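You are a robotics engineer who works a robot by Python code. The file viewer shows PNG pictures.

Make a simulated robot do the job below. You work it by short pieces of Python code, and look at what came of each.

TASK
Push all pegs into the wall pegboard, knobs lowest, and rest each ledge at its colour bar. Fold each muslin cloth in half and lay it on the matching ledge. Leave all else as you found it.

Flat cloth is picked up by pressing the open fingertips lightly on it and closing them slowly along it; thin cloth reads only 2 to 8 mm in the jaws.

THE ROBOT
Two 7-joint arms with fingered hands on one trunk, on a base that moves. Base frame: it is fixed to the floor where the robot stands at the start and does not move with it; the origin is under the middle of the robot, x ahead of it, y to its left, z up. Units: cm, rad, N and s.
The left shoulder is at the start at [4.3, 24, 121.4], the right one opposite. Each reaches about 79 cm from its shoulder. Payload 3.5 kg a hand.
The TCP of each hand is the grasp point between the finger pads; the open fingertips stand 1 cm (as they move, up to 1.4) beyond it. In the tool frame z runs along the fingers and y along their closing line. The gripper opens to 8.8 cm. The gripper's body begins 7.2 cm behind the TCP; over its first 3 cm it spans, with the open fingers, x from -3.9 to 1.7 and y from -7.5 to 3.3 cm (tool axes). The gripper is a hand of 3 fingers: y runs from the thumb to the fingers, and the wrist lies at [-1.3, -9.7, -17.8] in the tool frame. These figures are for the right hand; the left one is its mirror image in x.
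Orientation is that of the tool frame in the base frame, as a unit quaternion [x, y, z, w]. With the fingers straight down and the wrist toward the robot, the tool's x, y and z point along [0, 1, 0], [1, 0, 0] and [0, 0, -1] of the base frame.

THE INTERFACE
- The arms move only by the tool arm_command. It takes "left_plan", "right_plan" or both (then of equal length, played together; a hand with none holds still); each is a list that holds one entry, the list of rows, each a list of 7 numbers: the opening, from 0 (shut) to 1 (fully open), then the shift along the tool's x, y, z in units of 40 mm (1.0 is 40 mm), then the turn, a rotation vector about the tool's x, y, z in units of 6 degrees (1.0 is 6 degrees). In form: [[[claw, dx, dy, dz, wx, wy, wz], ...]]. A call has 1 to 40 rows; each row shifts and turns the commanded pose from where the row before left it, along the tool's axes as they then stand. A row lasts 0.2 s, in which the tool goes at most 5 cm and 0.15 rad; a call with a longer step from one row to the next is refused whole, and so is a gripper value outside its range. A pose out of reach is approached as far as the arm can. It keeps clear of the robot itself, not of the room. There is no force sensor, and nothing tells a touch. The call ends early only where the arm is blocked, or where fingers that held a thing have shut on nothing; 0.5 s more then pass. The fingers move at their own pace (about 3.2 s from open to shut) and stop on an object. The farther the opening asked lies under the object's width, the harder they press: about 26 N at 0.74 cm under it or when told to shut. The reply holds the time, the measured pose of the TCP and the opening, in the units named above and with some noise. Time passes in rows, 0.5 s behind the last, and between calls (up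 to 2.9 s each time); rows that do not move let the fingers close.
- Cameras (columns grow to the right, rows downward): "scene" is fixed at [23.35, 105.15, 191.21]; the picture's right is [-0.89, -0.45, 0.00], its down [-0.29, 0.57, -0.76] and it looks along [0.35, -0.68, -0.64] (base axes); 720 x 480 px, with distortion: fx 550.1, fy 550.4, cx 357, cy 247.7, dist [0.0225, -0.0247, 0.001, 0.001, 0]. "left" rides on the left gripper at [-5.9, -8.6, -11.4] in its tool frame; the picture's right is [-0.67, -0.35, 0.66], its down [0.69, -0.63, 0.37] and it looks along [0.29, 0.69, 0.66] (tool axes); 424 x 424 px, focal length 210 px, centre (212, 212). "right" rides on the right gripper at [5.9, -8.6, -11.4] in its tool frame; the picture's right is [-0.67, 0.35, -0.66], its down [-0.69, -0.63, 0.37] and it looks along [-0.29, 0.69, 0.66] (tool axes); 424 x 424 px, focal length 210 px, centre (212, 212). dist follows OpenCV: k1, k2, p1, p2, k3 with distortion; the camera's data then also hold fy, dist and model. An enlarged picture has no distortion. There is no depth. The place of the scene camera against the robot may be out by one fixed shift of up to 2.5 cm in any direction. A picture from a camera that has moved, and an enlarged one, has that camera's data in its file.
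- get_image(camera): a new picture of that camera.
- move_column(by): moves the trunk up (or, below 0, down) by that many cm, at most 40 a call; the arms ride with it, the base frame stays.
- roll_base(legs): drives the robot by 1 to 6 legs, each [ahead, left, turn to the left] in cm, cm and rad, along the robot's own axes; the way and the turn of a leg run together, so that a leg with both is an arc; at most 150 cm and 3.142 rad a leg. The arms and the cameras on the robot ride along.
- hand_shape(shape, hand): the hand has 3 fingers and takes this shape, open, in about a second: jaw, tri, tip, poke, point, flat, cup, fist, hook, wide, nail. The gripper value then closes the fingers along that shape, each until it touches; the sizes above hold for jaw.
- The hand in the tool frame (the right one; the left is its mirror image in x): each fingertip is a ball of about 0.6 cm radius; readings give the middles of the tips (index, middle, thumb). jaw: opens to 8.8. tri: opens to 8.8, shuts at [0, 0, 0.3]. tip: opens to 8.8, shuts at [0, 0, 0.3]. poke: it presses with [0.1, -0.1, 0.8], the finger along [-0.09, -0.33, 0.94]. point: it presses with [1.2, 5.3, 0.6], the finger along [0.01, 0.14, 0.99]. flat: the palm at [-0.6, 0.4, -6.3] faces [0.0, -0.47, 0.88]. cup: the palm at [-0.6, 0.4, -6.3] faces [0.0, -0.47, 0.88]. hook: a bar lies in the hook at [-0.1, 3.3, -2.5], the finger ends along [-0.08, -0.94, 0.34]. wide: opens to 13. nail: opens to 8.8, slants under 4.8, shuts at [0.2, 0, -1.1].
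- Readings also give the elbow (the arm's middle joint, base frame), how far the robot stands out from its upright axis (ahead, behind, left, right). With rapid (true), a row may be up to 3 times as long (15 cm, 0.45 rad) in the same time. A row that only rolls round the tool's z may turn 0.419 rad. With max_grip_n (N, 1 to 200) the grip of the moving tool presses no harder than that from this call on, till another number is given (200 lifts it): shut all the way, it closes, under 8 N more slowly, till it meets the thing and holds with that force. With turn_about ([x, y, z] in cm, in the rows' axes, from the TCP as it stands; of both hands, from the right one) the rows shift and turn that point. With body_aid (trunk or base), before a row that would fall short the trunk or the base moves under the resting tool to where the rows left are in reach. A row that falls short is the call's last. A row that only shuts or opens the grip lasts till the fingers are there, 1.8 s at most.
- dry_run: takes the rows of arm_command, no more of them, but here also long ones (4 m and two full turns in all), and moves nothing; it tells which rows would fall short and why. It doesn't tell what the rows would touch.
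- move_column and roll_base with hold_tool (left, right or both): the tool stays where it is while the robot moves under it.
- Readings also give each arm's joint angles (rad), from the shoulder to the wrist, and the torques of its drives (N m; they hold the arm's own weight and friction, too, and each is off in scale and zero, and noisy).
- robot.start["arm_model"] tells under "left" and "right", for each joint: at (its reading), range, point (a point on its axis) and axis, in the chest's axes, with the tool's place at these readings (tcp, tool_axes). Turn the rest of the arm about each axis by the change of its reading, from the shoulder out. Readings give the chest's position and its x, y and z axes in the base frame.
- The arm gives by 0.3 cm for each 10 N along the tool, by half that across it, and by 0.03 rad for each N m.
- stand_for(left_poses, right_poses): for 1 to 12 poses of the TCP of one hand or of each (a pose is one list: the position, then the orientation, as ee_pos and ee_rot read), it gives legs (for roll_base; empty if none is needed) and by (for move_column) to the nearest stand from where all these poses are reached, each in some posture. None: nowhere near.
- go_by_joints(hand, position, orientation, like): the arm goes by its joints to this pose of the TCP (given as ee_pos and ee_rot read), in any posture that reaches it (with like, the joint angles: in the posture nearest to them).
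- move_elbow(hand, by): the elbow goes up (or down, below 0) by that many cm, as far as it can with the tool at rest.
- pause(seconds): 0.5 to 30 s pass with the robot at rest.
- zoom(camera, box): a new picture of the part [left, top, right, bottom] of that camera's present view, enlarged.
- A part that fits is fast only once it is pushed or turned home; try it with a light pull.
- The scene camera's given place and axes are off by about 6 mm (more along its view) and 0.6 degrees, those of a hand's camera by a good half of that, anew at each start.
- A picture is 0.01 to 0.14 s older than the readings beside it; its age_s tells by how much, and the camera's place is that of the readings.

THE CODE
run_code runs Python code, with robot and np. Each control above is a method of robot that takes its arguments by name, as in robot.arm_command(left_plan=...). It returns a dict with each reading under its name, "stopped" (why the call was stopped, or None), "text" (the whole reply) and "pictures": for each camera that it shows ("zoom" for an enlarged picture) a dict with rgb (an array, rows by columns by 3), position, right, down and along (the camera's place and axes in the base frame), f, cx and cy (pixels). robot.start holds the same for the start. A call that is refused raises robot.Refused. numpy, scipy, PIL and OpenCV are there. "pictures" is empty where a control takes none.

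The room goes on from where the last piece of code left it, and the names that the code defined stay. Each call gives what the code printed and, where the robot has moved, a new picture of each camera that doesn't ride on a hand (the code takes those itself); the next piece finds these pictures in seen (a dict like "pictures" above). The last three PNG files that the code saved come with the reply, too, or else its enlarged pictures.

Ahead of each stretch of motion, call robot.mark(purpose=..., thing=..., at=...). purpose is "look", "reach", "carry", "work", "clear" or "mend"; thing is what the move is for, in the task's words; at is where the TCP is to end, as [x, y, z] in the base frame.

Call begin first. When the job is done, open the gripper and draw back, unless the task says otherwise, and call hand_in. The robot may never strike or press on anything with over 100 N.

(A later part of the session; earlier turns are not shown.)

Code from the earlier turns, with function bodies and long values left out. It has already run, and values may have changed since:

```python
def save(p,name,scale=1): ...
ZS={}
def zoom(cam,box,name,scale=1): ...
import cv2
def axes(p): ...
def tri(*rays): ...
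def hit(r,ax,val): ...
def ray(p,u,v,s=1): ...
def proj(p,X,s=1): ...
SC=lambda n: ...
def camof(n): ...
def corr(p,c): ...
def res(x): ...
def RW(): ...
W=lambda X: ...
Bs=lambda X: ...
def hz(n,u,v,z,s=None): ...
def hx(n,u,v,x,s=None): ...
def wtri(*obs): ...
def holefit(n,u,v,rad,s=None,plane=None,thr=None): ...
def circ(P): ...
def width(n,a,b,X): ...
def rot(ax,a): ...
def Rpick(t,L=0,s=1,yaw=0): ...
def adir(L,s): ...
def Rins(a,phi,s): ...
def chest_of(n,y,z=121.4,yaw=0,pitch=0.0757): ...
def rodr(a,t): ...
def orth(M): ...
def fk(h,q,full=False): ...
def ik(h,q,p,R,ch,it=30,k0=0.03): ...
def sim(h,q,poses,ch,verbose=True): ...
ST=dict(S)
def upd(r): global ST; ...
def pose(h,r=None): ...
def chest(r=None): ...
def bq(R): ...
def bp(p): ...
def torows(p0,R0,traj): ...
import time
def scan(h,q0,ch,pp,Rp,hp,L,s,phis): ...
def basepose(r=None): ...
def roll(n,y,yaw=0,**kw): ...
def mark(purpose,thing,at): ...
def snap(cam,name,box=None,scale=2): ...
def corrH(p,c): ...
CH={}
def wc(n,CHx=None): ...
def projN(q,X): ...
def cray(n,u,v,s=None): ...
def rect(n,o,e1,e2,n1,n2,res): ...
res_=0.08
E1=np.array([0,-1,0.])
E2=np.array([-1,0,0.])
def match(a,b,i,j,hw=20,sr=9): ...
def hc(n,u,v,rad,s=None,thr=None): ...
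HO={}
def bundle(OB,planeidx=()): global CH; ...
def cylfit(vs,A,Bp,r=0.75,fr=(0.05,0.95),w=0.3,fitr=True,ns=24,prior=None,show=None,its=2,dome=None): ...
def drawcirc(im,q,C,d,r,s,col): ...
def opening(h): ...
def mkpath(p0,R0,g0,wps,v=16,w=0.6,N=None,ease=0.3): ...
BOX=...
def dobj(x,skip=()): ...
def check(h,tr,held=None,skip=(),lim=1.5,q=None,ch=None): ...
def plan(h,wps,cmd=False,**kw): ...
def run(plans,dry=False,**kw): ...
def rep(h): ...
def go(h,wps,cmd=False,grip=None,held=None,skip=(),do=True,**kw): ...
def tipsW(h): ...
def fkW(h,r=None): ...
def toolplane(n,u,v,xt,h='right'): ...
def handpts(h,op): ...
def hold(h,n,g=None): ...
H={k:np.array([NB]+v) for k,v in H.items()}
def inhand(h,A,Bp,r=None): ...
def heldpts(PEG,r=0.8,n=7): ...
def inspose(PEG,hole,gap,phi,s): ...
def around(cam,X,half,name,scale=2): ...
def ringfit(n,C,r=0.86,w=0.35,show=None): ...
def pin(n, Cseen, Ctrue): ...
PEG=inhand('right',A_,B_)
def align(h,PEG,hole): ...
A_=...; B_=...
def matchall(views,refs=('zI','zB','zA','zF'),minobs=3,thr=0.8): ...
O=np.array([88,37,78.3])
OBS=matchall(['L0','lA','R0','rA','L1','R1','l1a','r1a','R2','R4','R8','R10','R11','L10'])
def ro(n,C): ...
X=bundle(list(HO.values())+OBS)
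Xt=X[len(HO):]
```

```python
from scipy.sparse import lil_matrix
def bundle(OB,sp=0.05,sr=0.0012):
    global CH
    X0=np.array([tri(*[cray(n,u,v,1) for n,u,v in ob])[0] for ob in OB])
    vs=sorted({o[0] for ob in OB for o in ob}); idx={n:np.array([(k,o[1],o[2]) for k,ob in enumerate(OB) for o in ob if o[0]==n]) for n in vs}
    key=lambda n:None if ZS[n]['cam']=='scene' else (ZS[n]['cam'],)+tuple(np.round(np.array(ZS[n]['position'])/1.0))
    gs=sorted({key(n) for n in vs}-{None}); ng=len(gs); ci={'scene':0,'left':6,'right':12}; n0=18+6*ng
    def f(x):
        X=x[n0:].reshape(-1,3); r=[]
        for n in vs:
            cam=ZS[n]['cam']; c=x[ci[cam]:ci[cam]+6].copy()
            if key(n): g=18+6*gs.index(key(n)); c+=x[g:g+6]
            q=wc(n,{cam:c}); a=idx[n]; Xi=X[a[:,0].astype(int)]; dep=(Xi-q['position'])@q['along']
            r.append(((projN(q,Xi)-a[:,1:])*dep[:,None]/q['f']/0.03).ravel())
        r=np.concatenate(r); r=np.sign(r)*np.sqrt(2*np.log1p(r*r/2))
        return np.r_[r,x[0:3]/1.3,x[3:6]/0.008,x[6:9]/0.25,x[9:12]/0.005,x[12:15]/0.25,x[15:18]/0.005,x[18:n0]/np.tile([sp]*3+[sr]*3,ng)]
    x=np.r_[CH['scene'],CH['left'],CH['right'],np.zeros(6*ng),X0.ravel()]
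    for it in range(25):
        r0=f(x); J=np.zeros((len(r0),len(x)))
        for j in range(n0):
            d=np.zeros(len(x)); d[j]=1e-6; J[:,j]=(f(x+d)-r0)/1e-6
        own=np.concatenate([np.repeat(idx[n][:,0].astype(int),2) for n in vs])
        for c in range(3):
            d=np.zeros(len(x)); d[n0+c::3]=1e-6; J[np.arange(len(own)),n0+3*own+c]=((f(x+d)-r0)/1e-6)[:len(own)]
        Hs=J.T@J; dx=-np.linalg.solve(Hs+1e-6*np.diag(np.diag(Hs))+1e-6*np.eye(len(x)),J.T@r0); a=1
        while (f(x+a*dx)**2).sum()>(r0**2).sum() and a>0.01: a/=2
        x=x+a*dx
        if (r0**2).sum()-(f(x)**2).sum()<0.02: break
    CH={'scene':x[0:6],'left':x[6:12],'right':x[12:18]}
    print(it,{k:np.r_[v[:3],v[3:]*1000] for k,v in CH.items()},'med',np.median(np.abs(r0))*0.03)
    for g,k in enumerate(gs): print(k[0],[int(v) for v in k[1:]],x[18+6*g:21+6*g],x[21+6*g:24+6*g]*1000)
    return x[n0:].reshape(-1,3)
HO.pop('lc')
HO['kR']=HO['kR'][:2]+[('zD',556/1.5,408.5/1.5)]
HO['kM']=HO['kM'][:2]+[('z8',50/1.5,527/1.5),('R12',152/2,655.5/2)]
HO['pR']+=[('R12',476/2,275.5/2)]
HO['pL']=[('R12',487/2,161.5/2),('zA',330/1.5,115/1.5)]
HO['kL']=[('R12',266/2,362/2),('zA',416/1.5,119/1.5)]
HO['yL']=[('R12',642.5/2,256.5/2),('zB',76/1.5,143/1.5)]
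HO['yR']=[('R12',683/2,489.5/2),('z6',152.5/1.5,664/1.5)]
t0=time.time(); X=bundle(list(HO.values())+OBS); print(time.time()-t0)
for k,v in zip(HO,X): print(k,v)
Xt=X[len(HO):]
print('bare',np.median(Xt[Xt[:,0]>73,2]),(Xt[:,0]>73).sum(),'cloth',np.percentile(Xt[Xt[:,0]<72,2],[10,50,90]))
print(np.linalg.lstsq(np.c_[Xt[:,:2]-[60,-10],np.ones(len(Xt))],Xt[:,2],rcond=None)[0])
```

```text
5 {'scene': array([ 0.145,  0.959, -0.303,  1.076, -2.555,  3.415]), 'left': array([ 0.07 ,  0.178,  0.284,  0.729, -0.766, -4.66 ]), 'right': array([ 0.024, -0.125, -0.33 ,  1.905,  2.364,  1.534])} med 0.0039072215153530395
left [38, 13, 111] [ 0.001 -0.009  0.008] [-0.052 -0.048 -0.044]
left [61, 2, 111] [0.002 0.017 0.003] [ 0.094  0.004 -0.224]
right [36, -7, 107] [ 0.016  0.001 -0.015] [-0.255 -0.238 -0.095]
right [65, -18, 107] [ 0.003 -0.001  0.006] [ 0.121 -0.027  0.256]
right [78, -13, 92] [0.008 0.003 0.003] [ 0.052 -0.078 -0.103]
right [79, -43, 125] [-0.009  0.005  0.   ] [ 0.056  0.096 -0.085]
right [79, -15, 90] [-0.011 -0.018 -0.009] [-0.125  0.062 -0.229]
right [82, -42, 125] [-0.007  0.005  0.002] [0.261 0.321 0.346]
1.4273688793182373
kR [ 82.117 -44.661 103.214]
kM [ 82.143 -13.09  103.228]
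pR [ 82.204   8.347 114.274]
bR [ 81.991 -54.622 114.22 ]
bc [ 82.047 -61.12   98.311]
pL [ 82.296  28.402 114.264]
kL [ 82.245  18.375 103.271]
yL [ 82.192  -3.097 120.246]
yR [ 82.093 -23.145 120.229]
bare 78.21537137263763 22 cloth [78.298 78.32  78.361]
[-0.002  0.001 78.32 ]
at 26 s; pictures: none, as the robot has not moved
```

```python
H={'kR':[82.07,-44.65,103.22],'kM':[82.14,-13.1,103.23],'kL':[82.25,18.38,103.25],'pR':[82.21,8.35,114.26],'pL':[82.28,28.39,114.27],'yL':[82.18,-3.1,120.24],'yR':[82.11,-23.13,120.23],'bL':[82.07,-34.62,114.23],'bR':[82.0,-54.62,114.22]}
H={k:np.array(v) for k,v in H.items()}; ZT=78.2
st6=ZS['R6']['st']; p,R=pose('right',st6)
a,b,_=cylfit([('z6',(0.03,0.25)),('z6',(0.55,0.97)),('R6_f',(0.03,0.3)),('R6',(0.62,0.96))],p+R@PEG[0],p+R@PEG[1],r=0.8,w=0.25,fitr=False,its=3)
P6=inhand('right',a,b,st6); print(P6)
p,R=pose('right'); print('tip as executed',p+R@P6[1],'rear',p+R@P6[0]); ringfit('R7',H['bR']); ringfit('z6',H['bR'])
print(wtri(('z9',320,192),('R9',392,835)),wtri(('z9',220,482),('R9',727,280)))
cylfit([('z9',(0.05,0.95)),('R9',(0.05,0.95))],(84.9,-46.8,79.0),(84.9,-66,79.0),r=0.8,w=0.25,fitr=False,its=2)
st5=ZS['R5']['st']
a,b,_=cylfit([('z5',(0.02,0.4)),('R5',(0.02,0.35)),('R5',(0.6,0.8))],(80.9,-35.9,79.0),(80.07,-55.2,79.0),r=0.8,w=0.2,fitr=False,its=3); print(inhand('right',a,b,st5))
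print('ledge',wtri(('R9',660,120),('z9',435,412)),wtri(('R9',331,552),('z9',509,167)),'before',wtri(('R4',529,632),('zE',90,390)))
print('board back',hit(cray('zC',340,214),1,hx('zC',412,223,82.3)[1]),hit(cray('zC',324,211),1,hx('zC',412,223,82.3)[1]))
print('under',hit(cray('R9',722,742),2,98.3),hit(cray('R9',848,790),1,-61.1))
```

```text
cyl [ 61.32  -55.049 114.602] [ 80.822 -54.876 114.175] r 0.792 n 187 inl 164 med 0.012
(array([ 7.468,  0.091, -0.134]), array([-12.024,  -0.577,   0.275]))
tip as executed [ 84.147 -54.462 114.056] rear [ 64.639 -54.541 114.093]
ring R7 [ 82.    -54.614 114.211] r 0.862 72 73
ring z6 [ 82.    -54.568 114.209] r 0.902 41 22
(array([ 84.729, -65.754,  79.118]), [0.07, 0.07]) (array([ 84.76 , -46.753,  78.951]), [0.0, 0.0])
cyl [ 84.701 -46.799  79.299] [ 84.583 -66.     79.454] r 0.805 n 94 inl 92 med 0.006
cyl [ 80.816 -35.896  78.927] [ 79.921 -55.194  78.946] r 0.801 n 124 inl 121 med 0.006
(array([7.46 , 0.14 , 0.159]), array([-11.841,  -0.659,   0.104]))
ledge (array([ 76.508, -45.567,  84.146]), [0.03, 0.03]) (array([ 76.431, -61.396,  84.18 ]), [0.0, 0.0]) before (array([ 76.58 , -45.776,  83.677]), [0.29, 0.29])
board back [ 85.426  34.677 132.136] [ 86.114  34.677 132.193]
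under [ 82.654 -61.496  98.3  ] [ 85.679 -61.1    99.238]
at 26 s; pictures: none, as the robot has not moved
```

```python
BOX['table']=([46,-61.5,74],[86,35,ZT]); BOX['wall']=([85.85,-200,0],[100,200,250]); BOX['board']=([82.05,-61.2,98.3],[86,34.8,132.3]); BOX['stack']=([47.4,-61.6,78.3],[76.6,-45.4,84.2]); BOX['dresser']=([50,-130,0],[83,-64.5,83])
Rv=Rpick(2,0,-1,-50); vt=np.array([-0.22,4.94,0.28])
V0=np.array([84.68,-49.3,80.3]); Pv=V0-Rv@vt
print((Rv@np.array([[0.5,4.9,0.24],[-0.94,4.98,0.33],[-0.07,-5.04,0.1]]).T).T+Pv)
wps=[((67,-52,109),Rpick(3,0,-1,60),8.8),((68,-47,94),Rpick(3,0,-1,-15),8.8),(Pv+[-2,0,4],Rv,8.8),(Pv+[0,0,1.2],Rv,8.8,5)]
go('right',wps,do=False)
tr=plan('right',wps)[2]; q=check('right',tr)
check('right',mkpath(Pv,Rv,1,[(Pv+[-6,15,0],Rv)]),q=q)
```

```text
[[ 85.205 -48.806  80.339]
 [ 84.155 -49.795  80.251]
 [ 78.38  -41.558  80.132]]
right rows 28 ikerr 0.00 step 0.22 q [ 1.    0.26 -0.86  0.9   0.71 -1.74  2.18] elb [ 51. -54. 105.] near: {('ipip', 'wall'): (0.12, 27), ('idx', 'wall'): (-0.02, 27), ('mcp', 'wall'): (1.16, 27), ('mpip', 'wall'): (1.12, 27), ('mid', 'wall'): (1.01, 27)}
dry: ok
right rows 28 ikerr 0.00 step 0.22 q [ 1.    0.26 -0.86  0.9   0.71 -1.74  2.18] elb [ 51. -54. 105.] near: {('ipip', 'wall'): (0.12, 27), ('idx', 'wall'): (-0.02, 27), ('mcp', 'wall'): (1.16, 27), ('mpip', 'wall'): (1.12, 27), ('mid', 'wall'): (1.01, 27)}
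right rows 7 ikerr 0.00 step 0.07 q [ 1.05 -0.09 -0.91  0.71  0.68 -1.88  2.43] elb [ 49. -44. 105.] near: {('thumb', 'table'): (1.27, 6), ('ipip', 'wall'): (1.44, 0), ('idx', 'table'): (1.34, 0), ('mid', 'table'): (1.34, 0)}
at 26 s; pictures: scene
```

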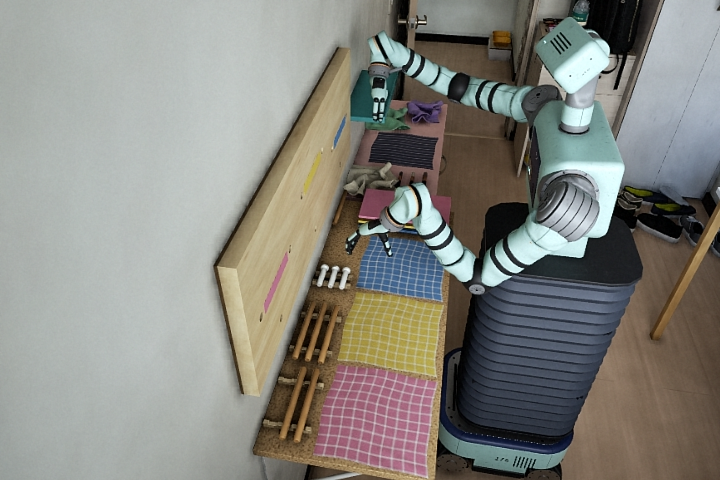

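```python
wps=[((67,-52,109),Rpick(3,0,-1,60),8.8),((68,-47,94),Rpick(3,0,-1,-15),8.8),(Pv+[-2,0,4],Rv,8.8),(Pv+[-0.2,0,0.9],Rv,8.8,5)]
mark('mend','fallen peg',wps[-1][0])
go('right',wps); print(tipsW('right'))
around('scene',V0,40,'z10',1.5); around('right',V0,60,'R13')
```

```text
right rows 28 ikerr 0.00 step 0.23 q [ 0.99  0.26 -0.86  0.9   0.71 -1.74  2.19] elb [ 51. -54. 105.] near: {('ipip', 'wall'): (0.32, 27), ('idx', 'wall'): (0.18, 27), ('mid', 'wall'): (1.21, 27), ('mcp', 'wall'): (1.36, 27), ('mpip', 'wall'): (1.32, 27)}
dry: ok
right t 32.3 p [ 81.39 -45.35  81.34] err [-0.08  0.01  0.03] [-0.2  0.1  0. ] open 8.1 q [ 0.97  0.26 -0.82  0.93  0.68 -1.77  2.17] tq [14.08, 2.77, 2.62, 3.31, -0.36, -0.21, 0.07] tips [[0.46, 4.61, 0.31], [-0.89, 4.96, 0.33], [0.03, -4.98, 0.07]]
[[ 84.714 -48.596  81.197]
 [ 83.905 -49.732  81.195]
 [ 78.216 -41.526  81.088]]
at 33 s; pictures: scene, z10.png, R13.png
```

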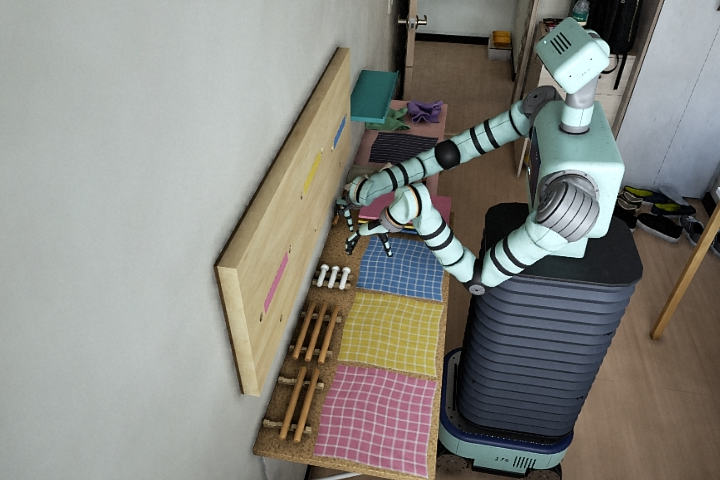

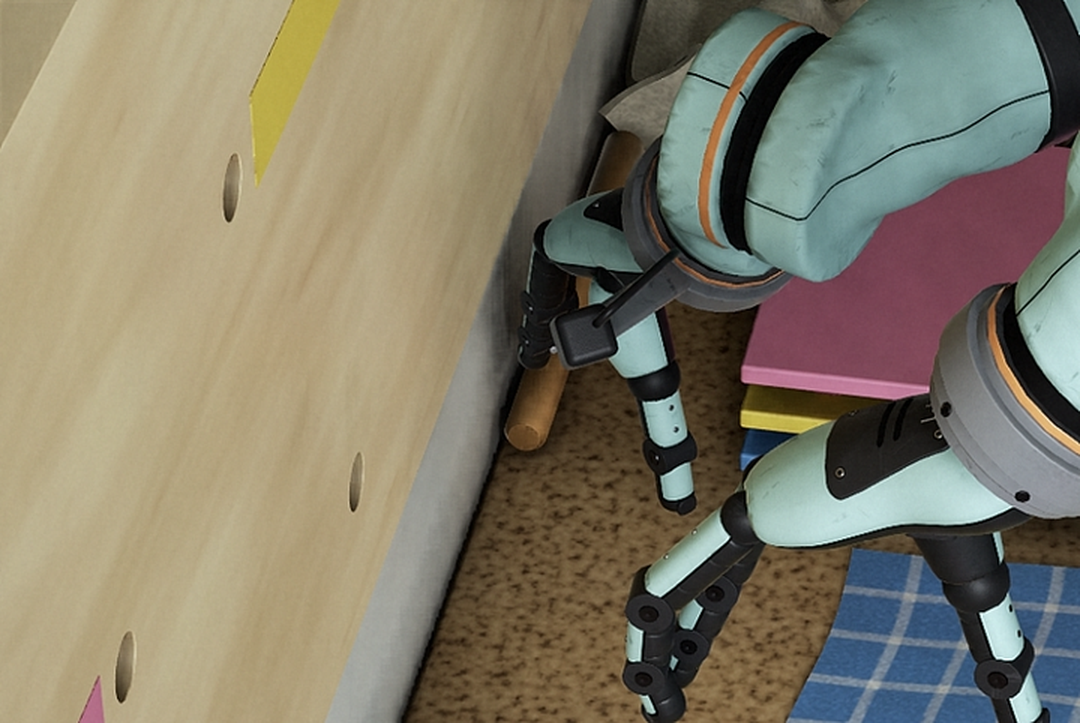

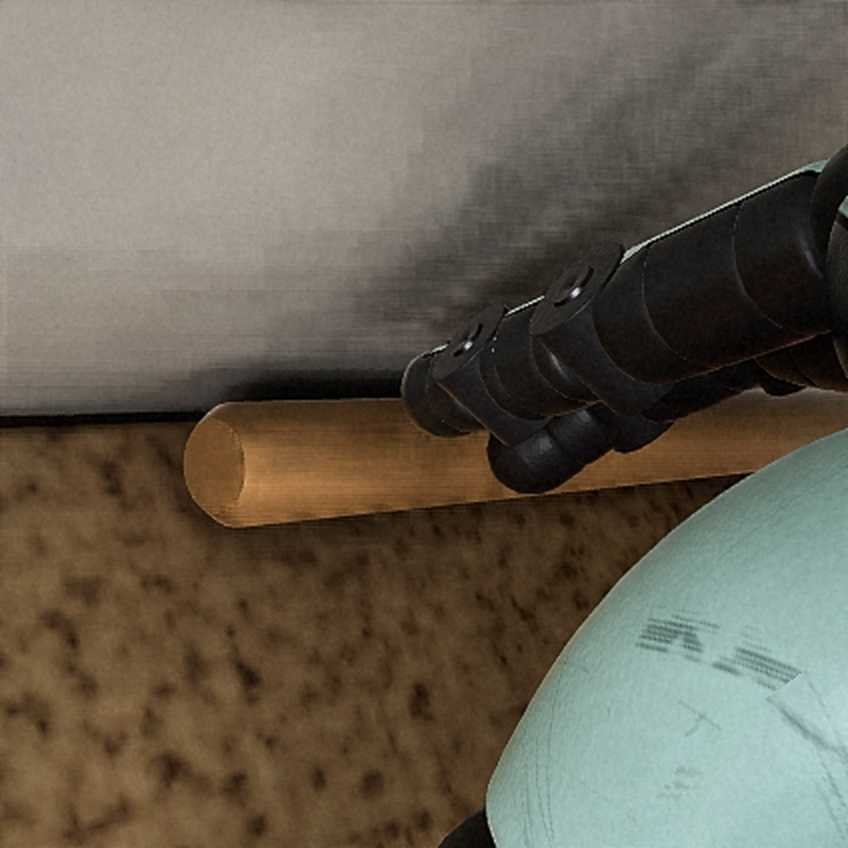

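```python
print('end',wtri(('R13',214,467),('z10',524,436),('R9',727,280)))
print('table edge',hz('R13',0,428,ZT),hz('R13',180,423,ZT),'dark top',hz('R13',0,415,ZT))
cylfit([('z9',(0.05,0.95)),('R9',(0.05,0.95)),('R13',(0.02,0.12)),('R13_f',(0.02,0.12))],(84.75,-46.75,79.0),(84.72,-65.8,79.1),r=0.8,w=0.2,fitr=False,its=2)
for nm,u,v,xt in [('pip hub',573,292,1.3),('dip hub',468,343,1.2),('tip',440,397,0.46),('mid tip',527,455,-0.89)]:
    t=toolplane('R13',u,v,xt); p,R=pose('right'); print(nm,t,p+R@t)
print(ST['text'])
```

```text
end (array([ 84.807, -46.743,  78.943]), [0.02, 0.05, 0.04])
table edge [ 85.734 -44.285  78.2  ] [ 85.703 -47.016  78.2  ] dark top [ 85.9  -44.33  78.2 ]
cyl [ 84.802 -46.751  78.985] [ 84.528 -65.797  79.625] r 0.800 n 187 inl 174 med 0.007
pip hub [ 1.3    3.416 -3.179] [ 84.518 -47.036  84.637]
dip hub [ 1.2    3.907 -1.287] [ 84.796 -47.534  82.764]
tip [0.46  4.674 0.279] [ 84.754 -48.644  81.23 ]
mid tip [-0.89   4.819  0.015] [ 83.808 -49.615  81.505]
t: 32.3
left_ee_pos: [67.57, 9.87, 99.62]
left_ee_rot: [0.593, 0.805, -0.001, -0.002]
left_opening: 8.77
left_shape: jaw
left_fingertips: [[-0.52, 4.78, 0.12], [0.92, 4.95, 0.35], [-0.05, -5.02, 0.11]]
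left_joint angles: [0.536, -0.147, 0.126, 2.145, 0.754, -2.459, 0.871]
left_joint torques: [9.26, -0.7, -1.13, 3.58, 0.05, 0.14, 0.01]
left_elbow: [40.8, 1.1, 95.5]
right_ee_pos: [91.08, -19.65, 81.34]
right_ee_rot: [0.879, 0.477, 0.007, 0.017]
right_opening: 8.1
right_shape: jaw
right_fingertips: [[0.46, 4.61, 0.31], [-0.89, 4.96, 0.33], [0.03, -4.98, 0.07]]
right_joint angles: [0.969, 0.257, -0.817, 0.927, 0.679, -1.768, 2.175]
right_joint torques: [14.08, 2.77, 2.62, 3.31, -0.36, -0.21, 0.07]
right_elbow: [63.9, -37.2, 104.4]
right joints allow a turn about the tool's z of: [0.349, -1.396]
trunk travel left (down, up): [-28.9, 16.5]
robot x, y, heading: [28.76, -21.66, 0.299]
stands out: [65.0, 25.0, 31.0, 33.0]
chest position: [27.9, -22.11, 121.39]
chest axes: [[0.9526, 0.2945, -0.0765], [-0.2954, 0.9554, 0.0], [0.0731, 0.0226, 0.9971]]
at 33 s; pictures: none, as the robot has not moved
```

```python
vt=np.mean(np.array(ST['right_fingertips'])[:2],0)
def vpose(V,yaw): R=Rpick(1,0,-1,yaw); return np.array(V)-R@vt,R
a=vpose((84.72,-49.2,80.75),-57); b=vpose((84.72,-49.2,80.1),-57); c=vpose((84.0,-46.2,80.07),-55)
mark('mend','fallen peg',c[0])
p0,R0_,tr=plan('right',[(a[0],a[1],8.8,3),(b[0],b[1],8.8,2)]); tr+=mkpath(b[0],b[1],1,[(c[0],c[1],8.8,4)])
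run({'right':(p0,R0_,tr)}); print(tipsW('right'))
around('right',V0,75,'R14')
```

```text
right t 35.3 p [ 81.47 -42.13  80.3 ] err [ 0.04  0.03 -0.01] [-0.1 -0.  -0. ] open 7.96 q [ 1.05  0.11 -0.8   0.69  0.65 -1.72  2.24] tq [14.1, 2.03, 1.85, 3.22, -0.34, -0.13, 0.07] tips [[0.45, 4.82, 0.19], [-0.89, 5.05, 0.46], [0.03, -4.98, 0.07]]
[[ 84.602 -45.818  80.205]
 [ 83.639 -46.78   79.94 ]
 [ 78.636 -38.031  80.132]]
at 35 s; pictures: scene, R14.png
```

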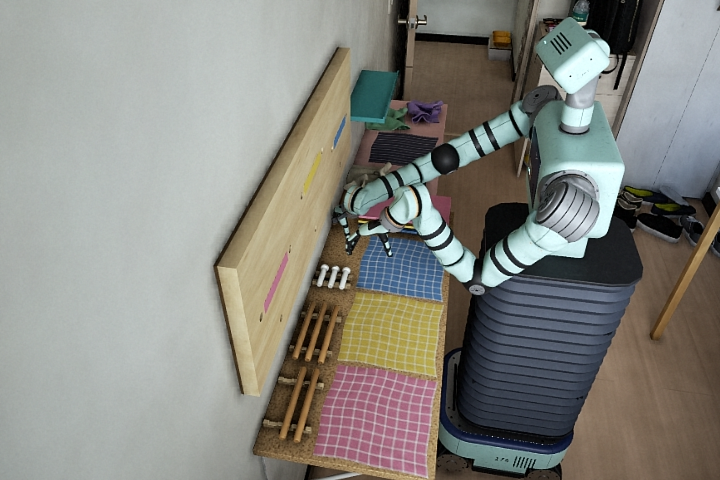

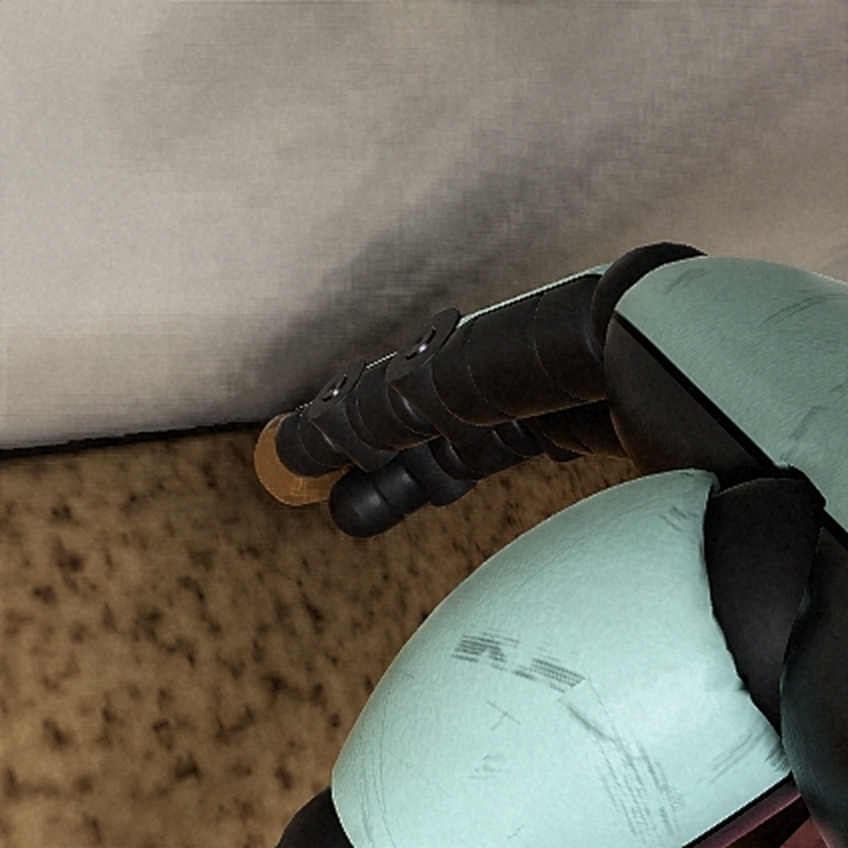

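```python
print(hz('R14',275,461,78.97)); around('scene',V0,40,'z11',1.5)
```

```text
[ 84.852 -46.521  78.97 ]
at 37 s; pictures: z11.png
```

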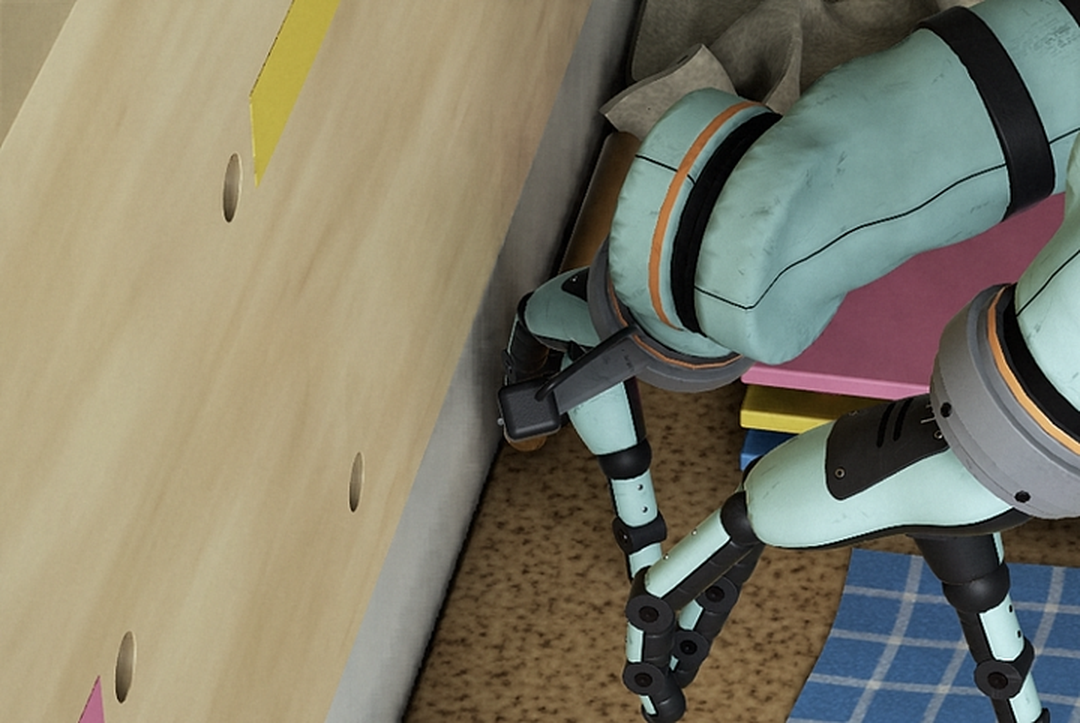

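```python
vt=np.mean(np.array(ST['right_fingertips'])[:2],0)
a0=vpose((84.1,-47,80.9),-56); a=vpose((84.8,-50.5,80.8),-57); b=vpose((84.8,-50.6,79.75),-57); c=vpose((83.3,-48.0,79.72),-54)
mark('mend','fallen peg',c[0])
p0,R0_,tr=plan('right',[(a0[0],a0[1],8.8,4),(a[0],a[1],8.8,6),(b[0],b[1],8.8,2)]); tr+=mkpath(b[0],b[1],1,[(c[0],c[1],8.8,3)])
run({'right':(p0,R0_,tr)}); print(tipsW('right'))
around('right',(83.5,-48,79.5),75,'R15')
```

```text
right t 41.0 p [ 80.57 -43.93  80.1 ] err [-0.   -0.06  0.14] [ 0.2 -0.3 -0.3] open 7.81 q [ 0.98  0.2  -0.82  0.85  0.68 -1.78  2.26] tq [11.94, 1.57, 2.06, 2.71, 0.33, 0.15, 0.02] tips [[0.49, 4.81, 0.21], [-0.98, 5.06, 0.34], [0.03, -4.98, 0.07]]
[[ 83.776 -47.557  79.983]
 [ 82.73  -48.619  79.849]
 [ 77.694 -39.871  79.937]]
at 41 s; pictures: scene, R15.png
```

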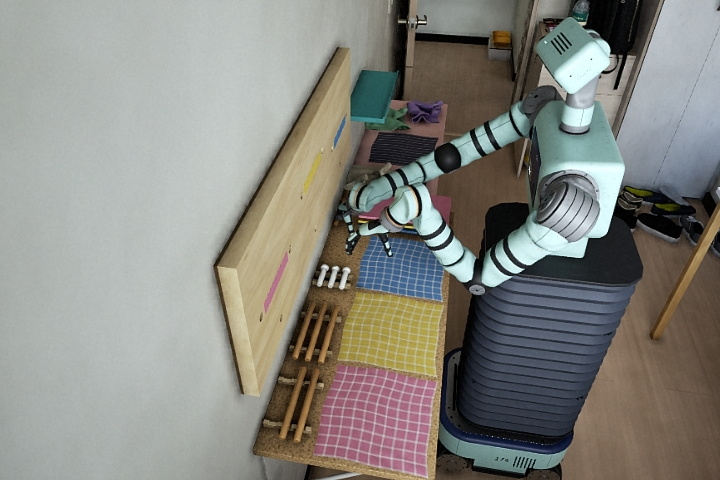

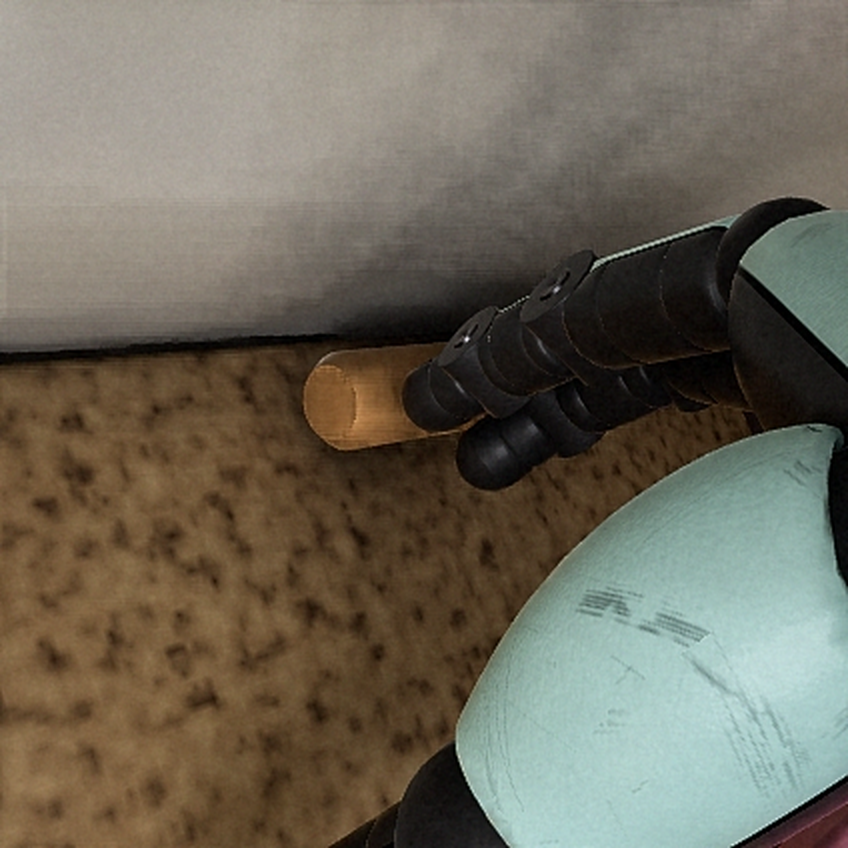

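```python
print(hz('R15',329,400,78.97)); around('scene',V0,40,'z12',1.5)
```

```text
[ 84.394 -46.576  78.97 ]
at 43 s; pictures: z12.png
```

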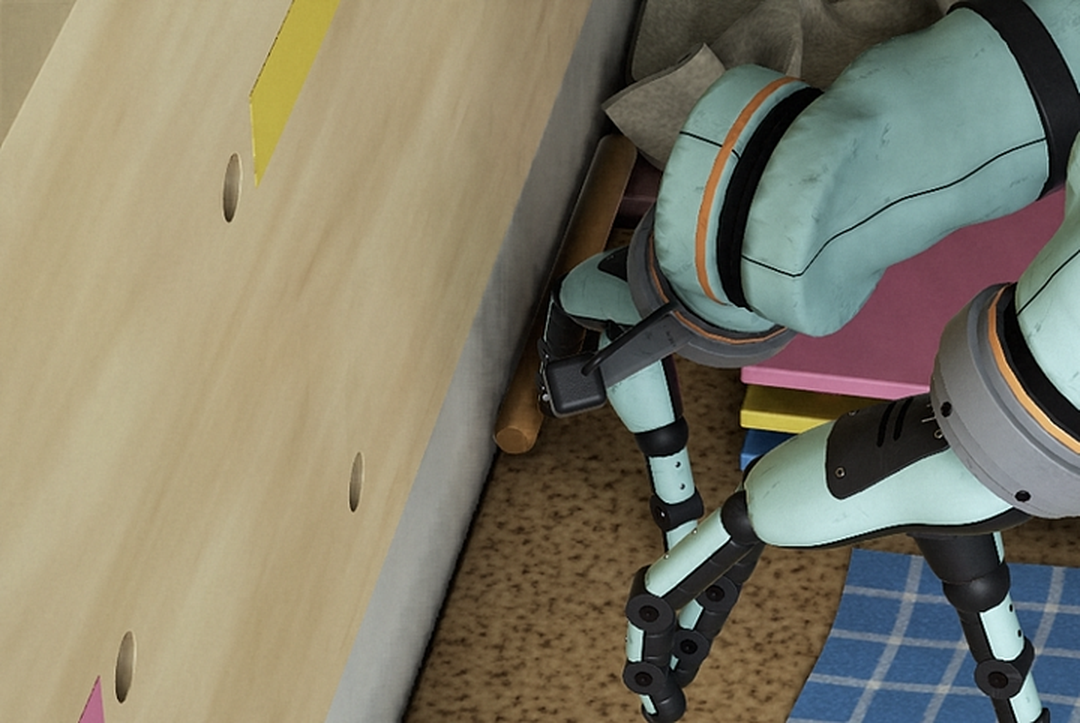

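```python
def stroke(n0,n1,y,z,yaw=-55,up=0.9,v=2.5):
    vt=np.mean(np.array(ST['right_fingertips'])[:2],0)
    def vp(V): R=Rpick(1,0,-1,yaw); return np.array(V)-R@vt,R
    cur=tipsW('right')[:2].mean(0); w=[]
    if cur[2]<80.6: w.append((*vp((cur[0],cur[1],80.8)),8.8,4))
    w+=[(*vp((n0,y,80.7)),8.8,6),(*vp((n0,y,z)),8.8,3)]
    mark('mend','fallen peg',vp((n1,y,z+up))[0])
    p0,R0_,tr=plan('right',w); tr+=mkpath(*vp((n0,y,z)),1,[(*vp((n1,y,z)),8.8,v)],ease=0.2); tr+=mkpath(*vp((n1,y,z)),1,[(*vp((n1,y,max(z+up,80.8))),8.8,5)],ease=0.1)
    run({'right':(p0,R0_,tr)}); print(tipsW('right'))
stroke(84.85,83.5,-49.2,79.98)
around('right',(83.5,-48,79.5),75,'R16'); around('scene',V0,40,'z13',1.5)
```

```text
right t 45.9 p [ 80.89 -45.08  80.9 ] err [ 0.02 -0.06 -0.17] [0.  0.5 0.5] open 8.1 q [ 0.97  0.22 -0.78  0.87  0.69 -1.81  2.23] tq [13.83, 2.94, 2.66, 3.37, -0.27, -0.23, 0.09] tips [[0.56, 4.72, 0.3], [-0.9, 4.93, 0.47], [0.03, -4.98, 0.07]]
[[ 84.09  -48.597  80.656]
 [ 83.023 -49.618  80.498]
 [ 78.023 -41.006  80.767]]
at 46 s; pictures: scene, R16.png, z13.png
```

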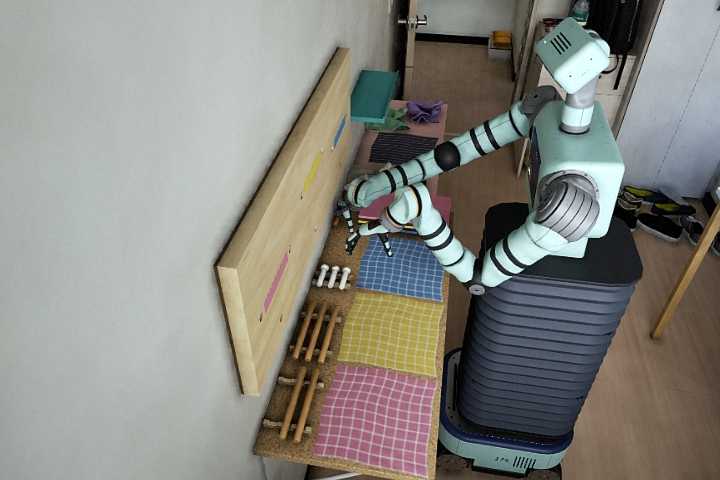

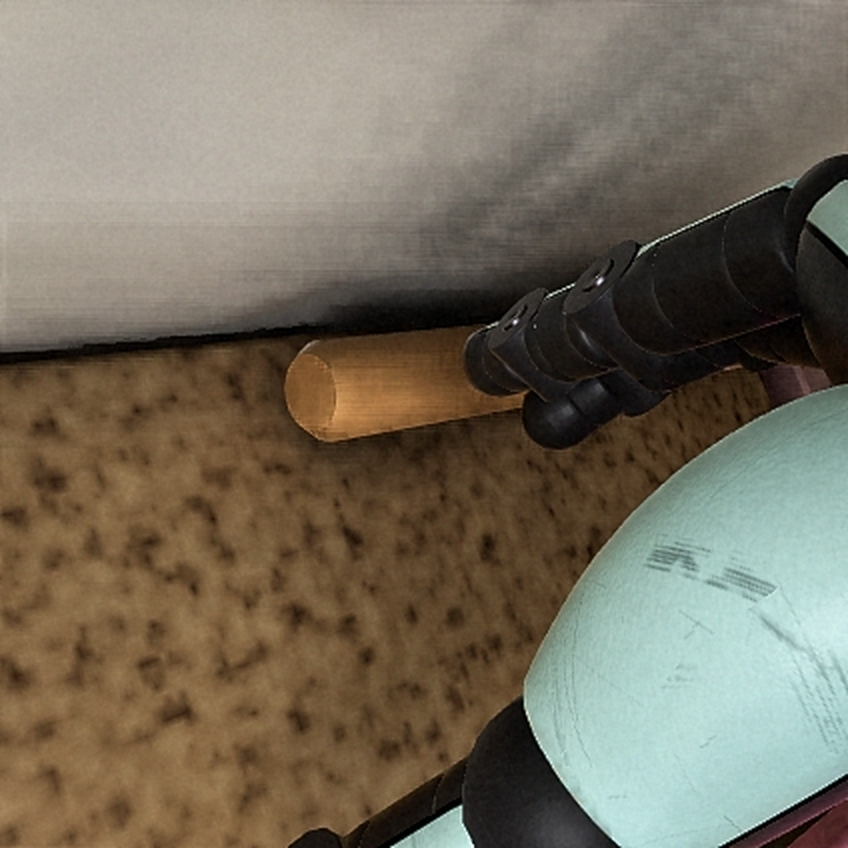

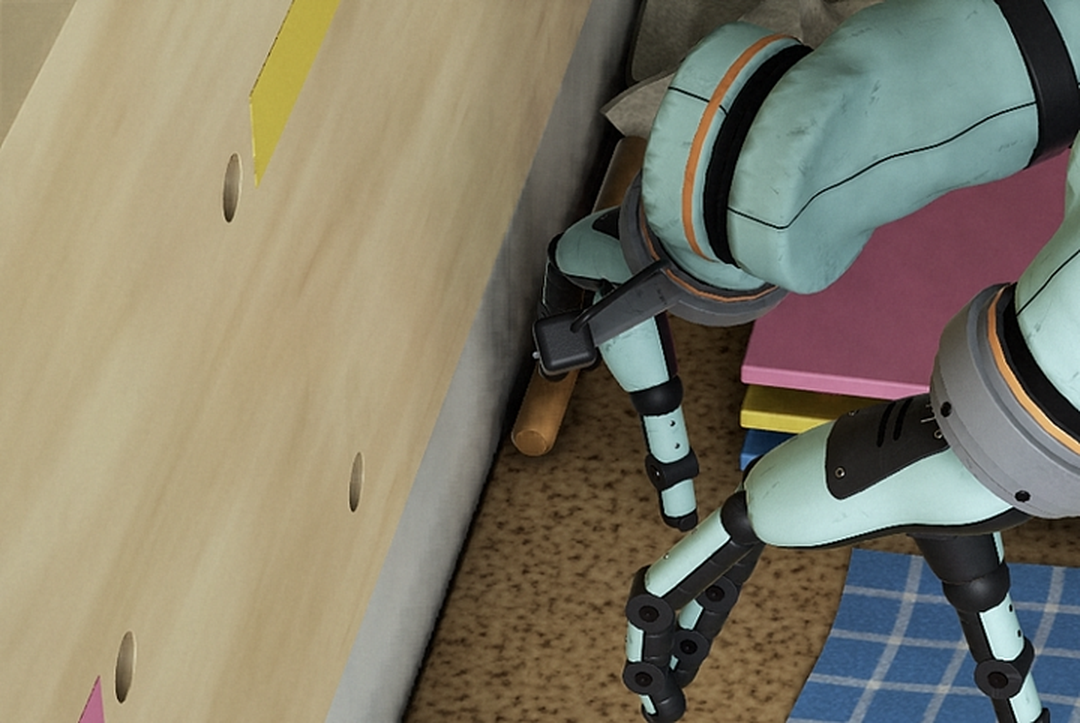

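```python
print(wtri(('R16',310,391),('z13',530,441)))
stroke(84.85,82.6,-49.2,79.95)
around('right',(83,-48,79.5),75,'R17'); around('scene',V0,40,'z14',1.5)
```

```text
(array([ 84.488, -46.278,  79.147]), [0.03, 0.03])
right t 49.3 p [ 79.98 -45.14  81.11] err [ 0.01  0.   -0.04] [ 0.2 -0.1  0. ] open 8.1 q [ 0.94  0.25 -0.79  0.96  0.72 -1.87  2.29] tq [14.37, 2.12, 2.28, 2.77, -0.31, -0.15, 0.01] tips [[0.52, 4.61, 0.27], [-0.94, 5.01, 0.32], [0.03, -4.98, 0.07]]
[[ 83.055 -48.624  80.912]
 [ 82.089 -49.79   80.863]
 [ 77.152 -41.048  80.965]]
at 50 s; pictures: scene, R17.png, z14.png
```

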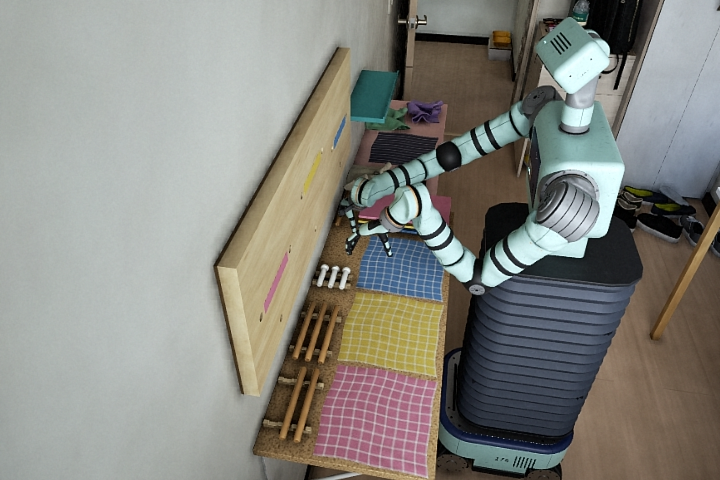

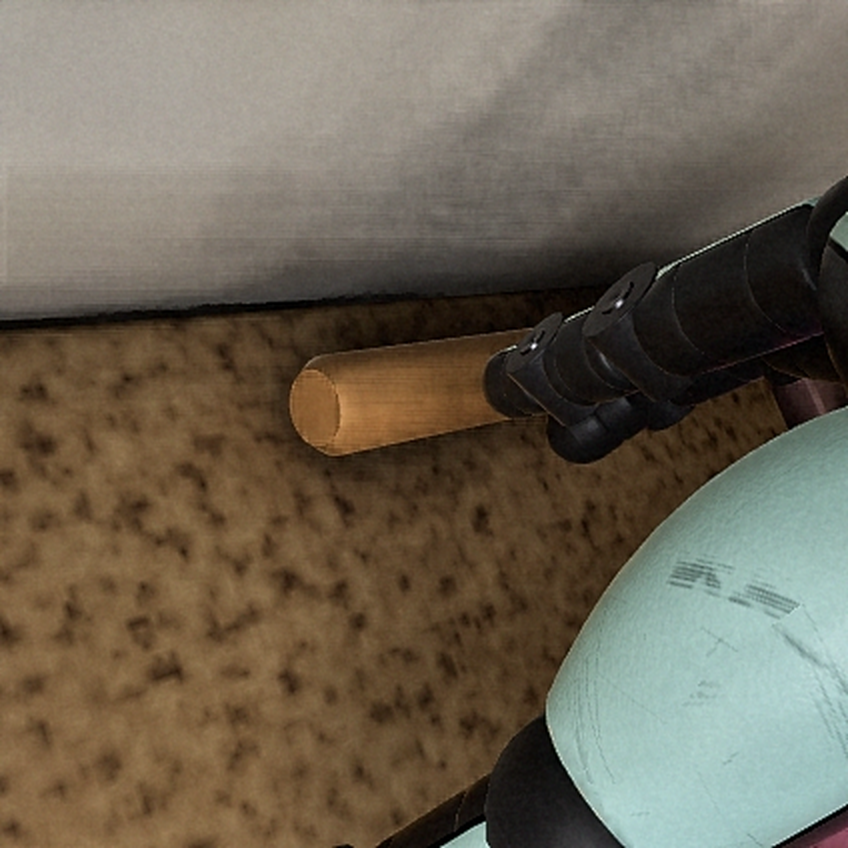

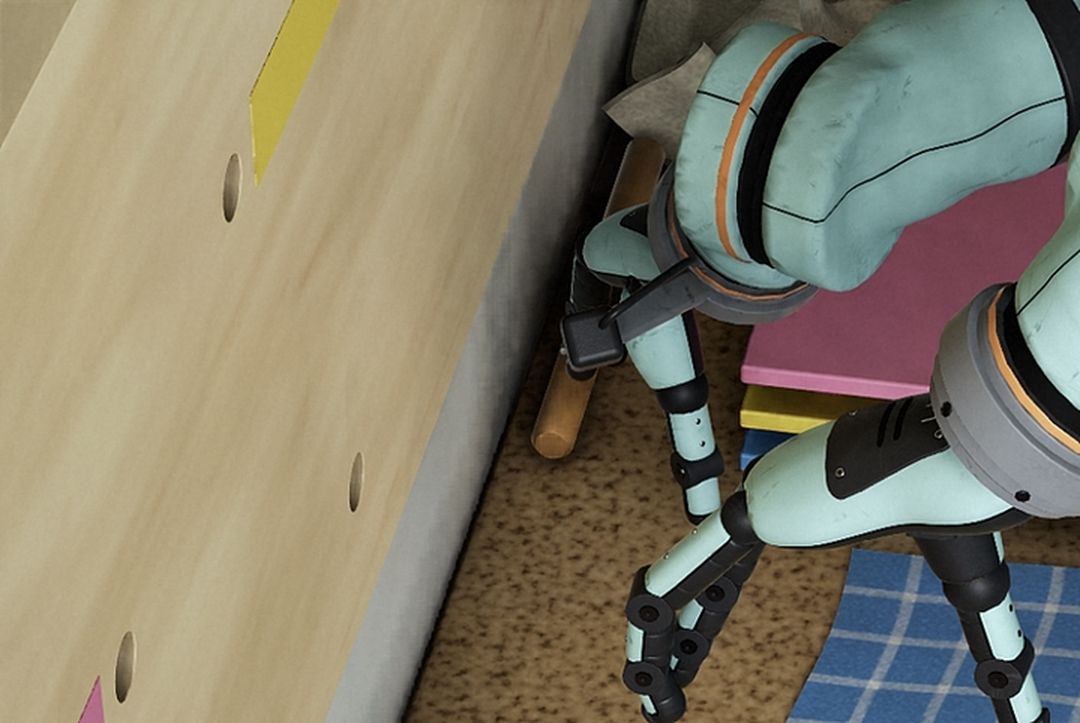

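```python
print(wtri(('R17',315,409),('z14',552,444)))
vt=np.mean(np.array(ST['right_fingertips'])[:2],0)
def vp(V,yaw=-34): R=Rpick(0,0,-1,yaw); return np.array(V)-R@vt,R
w=[(*vp((85.0,-47.9,80.7)),8.8,5),(*vp((85.05,-47.9,78.85)),8.8,3)]
p0,R0_,tr=plan('right',w); tr+=mkpath(*vp((85.05,-47.9,78.85)),1,[(*vp((82.0,-47.7,78.85)),8.8,2.5)],ease=0.4)
check('right',tr,lim=0.8)
mark('mend','fallen peg',tr[-1][0])
run({'right':(p0,R0_,tr)}); print(tipsW('right'))
around('right',(81,-50,79.5),85,'R18'); around('scene',V0,40,'z15',1.5)
```

```text
(array([ 83.665, -46.205,  79.185]), [0.01, 0.01])
right rows 17 ikerr 0.00 step 0.14 q [ 0.86  0.4  -0.93  1.19  0.7  -1.62  2.  ] elb [ 48. -59. 103.] near: {('idx', 'wall'): (-0.35, 7), ('ipip', 'wall'): (-0.15, 7), ('mpip', 'wall'): (0.24, 6), ('mid', 'wall'): (0.4, 6), ('thumb', 'table'): (0.09, 7), ('idx', 'table'): (0.04, 7), ('mid', 'table'): (0.04, 7)}
right t 53.6 p [ 78.07 -44.87  79.16] err [-0.06 -0.04  0.01] [-0.2 -0.3 -0.2] open 8.1 q [ 0.85  0.4  -0.92  1.21  0.69 -1.65  2.01] tq [12.68, 2.93, 3.62, 3.33, -0.35, -0.16, 0.11] tips [[0.49, 4.86, 0.28], [-0.94, 5.01, 0.32], [0.03, -4.98, 0.07]]
[[ 82.364 -47.201  78.915]
 [ 81.685 -48.469  78.876]
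 [ 73.966 -42.05   79.054]]
at 54 s; pictures: scene, R18.png, z15.png
```

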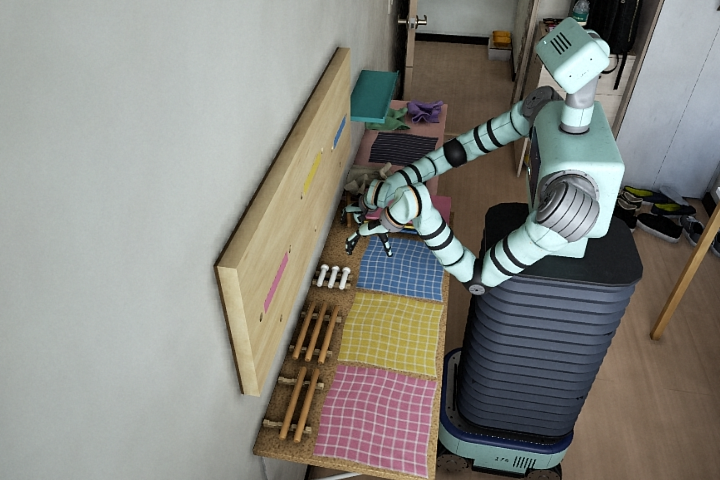

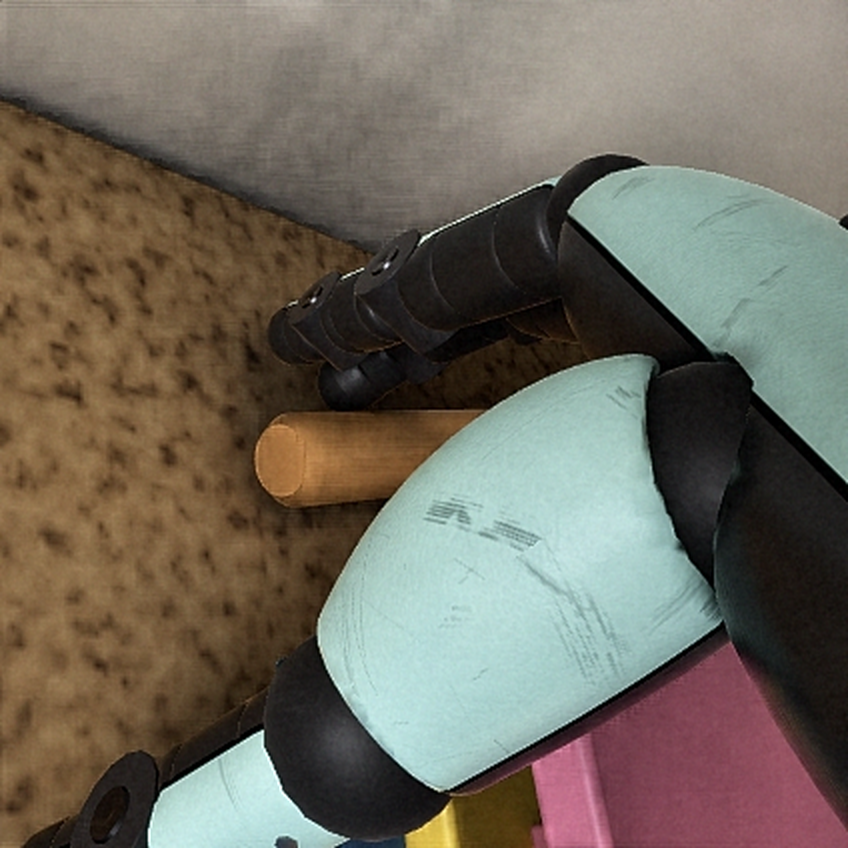

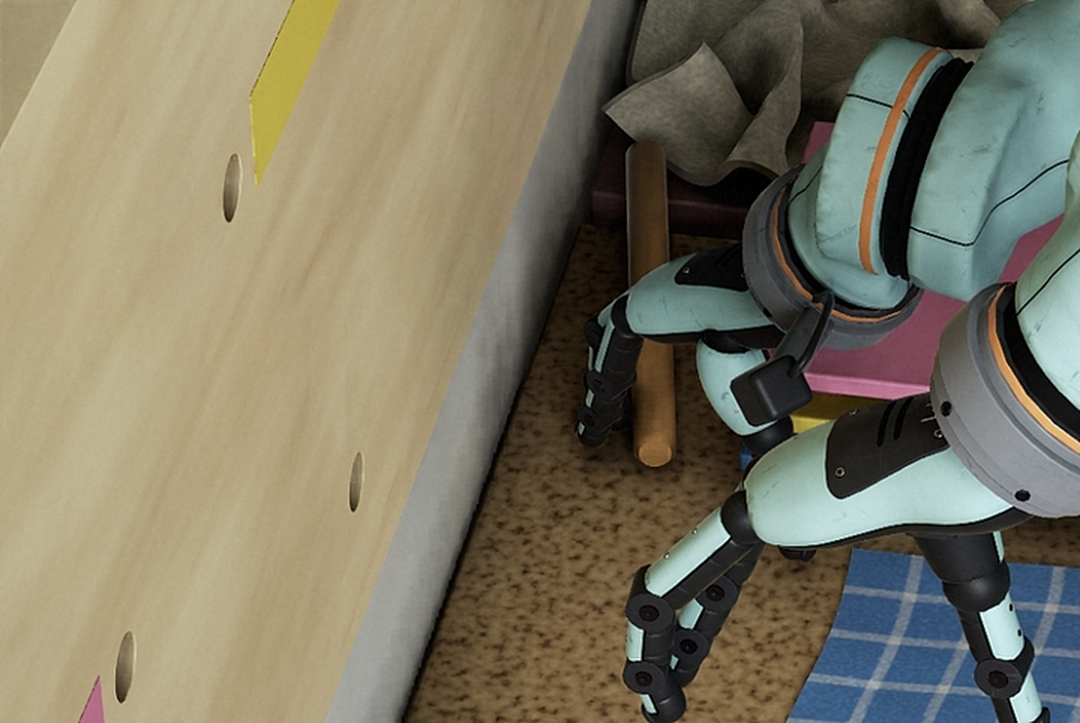

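```python
En=wtri(('R18',280,461),('z15',653,455)); Ef=hz('z15',645,153,79.4); print(En,Ef)
a,b,_=cylfit([('z15',(0.02,0.3)),('z15',(0.62,0.95)),('R18',(0.02,0.15))],En[0],Ef,r=0.8,w=0.2,fitr=False)
for n,pts in(('z4',[(340,425),(337,385),(322,490),(98,410),(108,440),(140,322)]),('z5',[(333,425),(330,385),(301,488),(117,418),(132,448)])):
    print(n,[toolplane(n,u,v,0 if u>250 else (-1.3 if v<430 else 0.7))[1:] for u,v in pts])
print('stack',wtri(('z15',805,375),('R18',590,727)) , hz('z13',742,365,84.15))
```

```text
(array([ 80.042, -46.942,  78.628]), [0.01, 0.01]) [ 83.765 -65.02   79.4  ]
cyl [ 79.982 -46.943  78.897] [ 83.742 -65.046  78.757] r 0.800 n 128 inl 122 med 0.008
z4 [array([-4.034, -4.312]), array([-3.827, -6.069]), array([-3.547, -1.243]), array([ 5.005, -2.254]), array([ 4.207, -2.562]), array([ 3.576, -6.508])]
z5 [array([-3.847, -4.328]), array([-3.644, -6.084]), array([-2.842, -1.253]), array([ 4.233, -2.103]), array([ 3.26 , -2.443])]
stack (array([ 74.793, -47.281,  83.029]), [0.38, 0.38]) [ 76.524 -45.685  84.15 ]
at 54 s; pictures: none, as the robot has not moved
```

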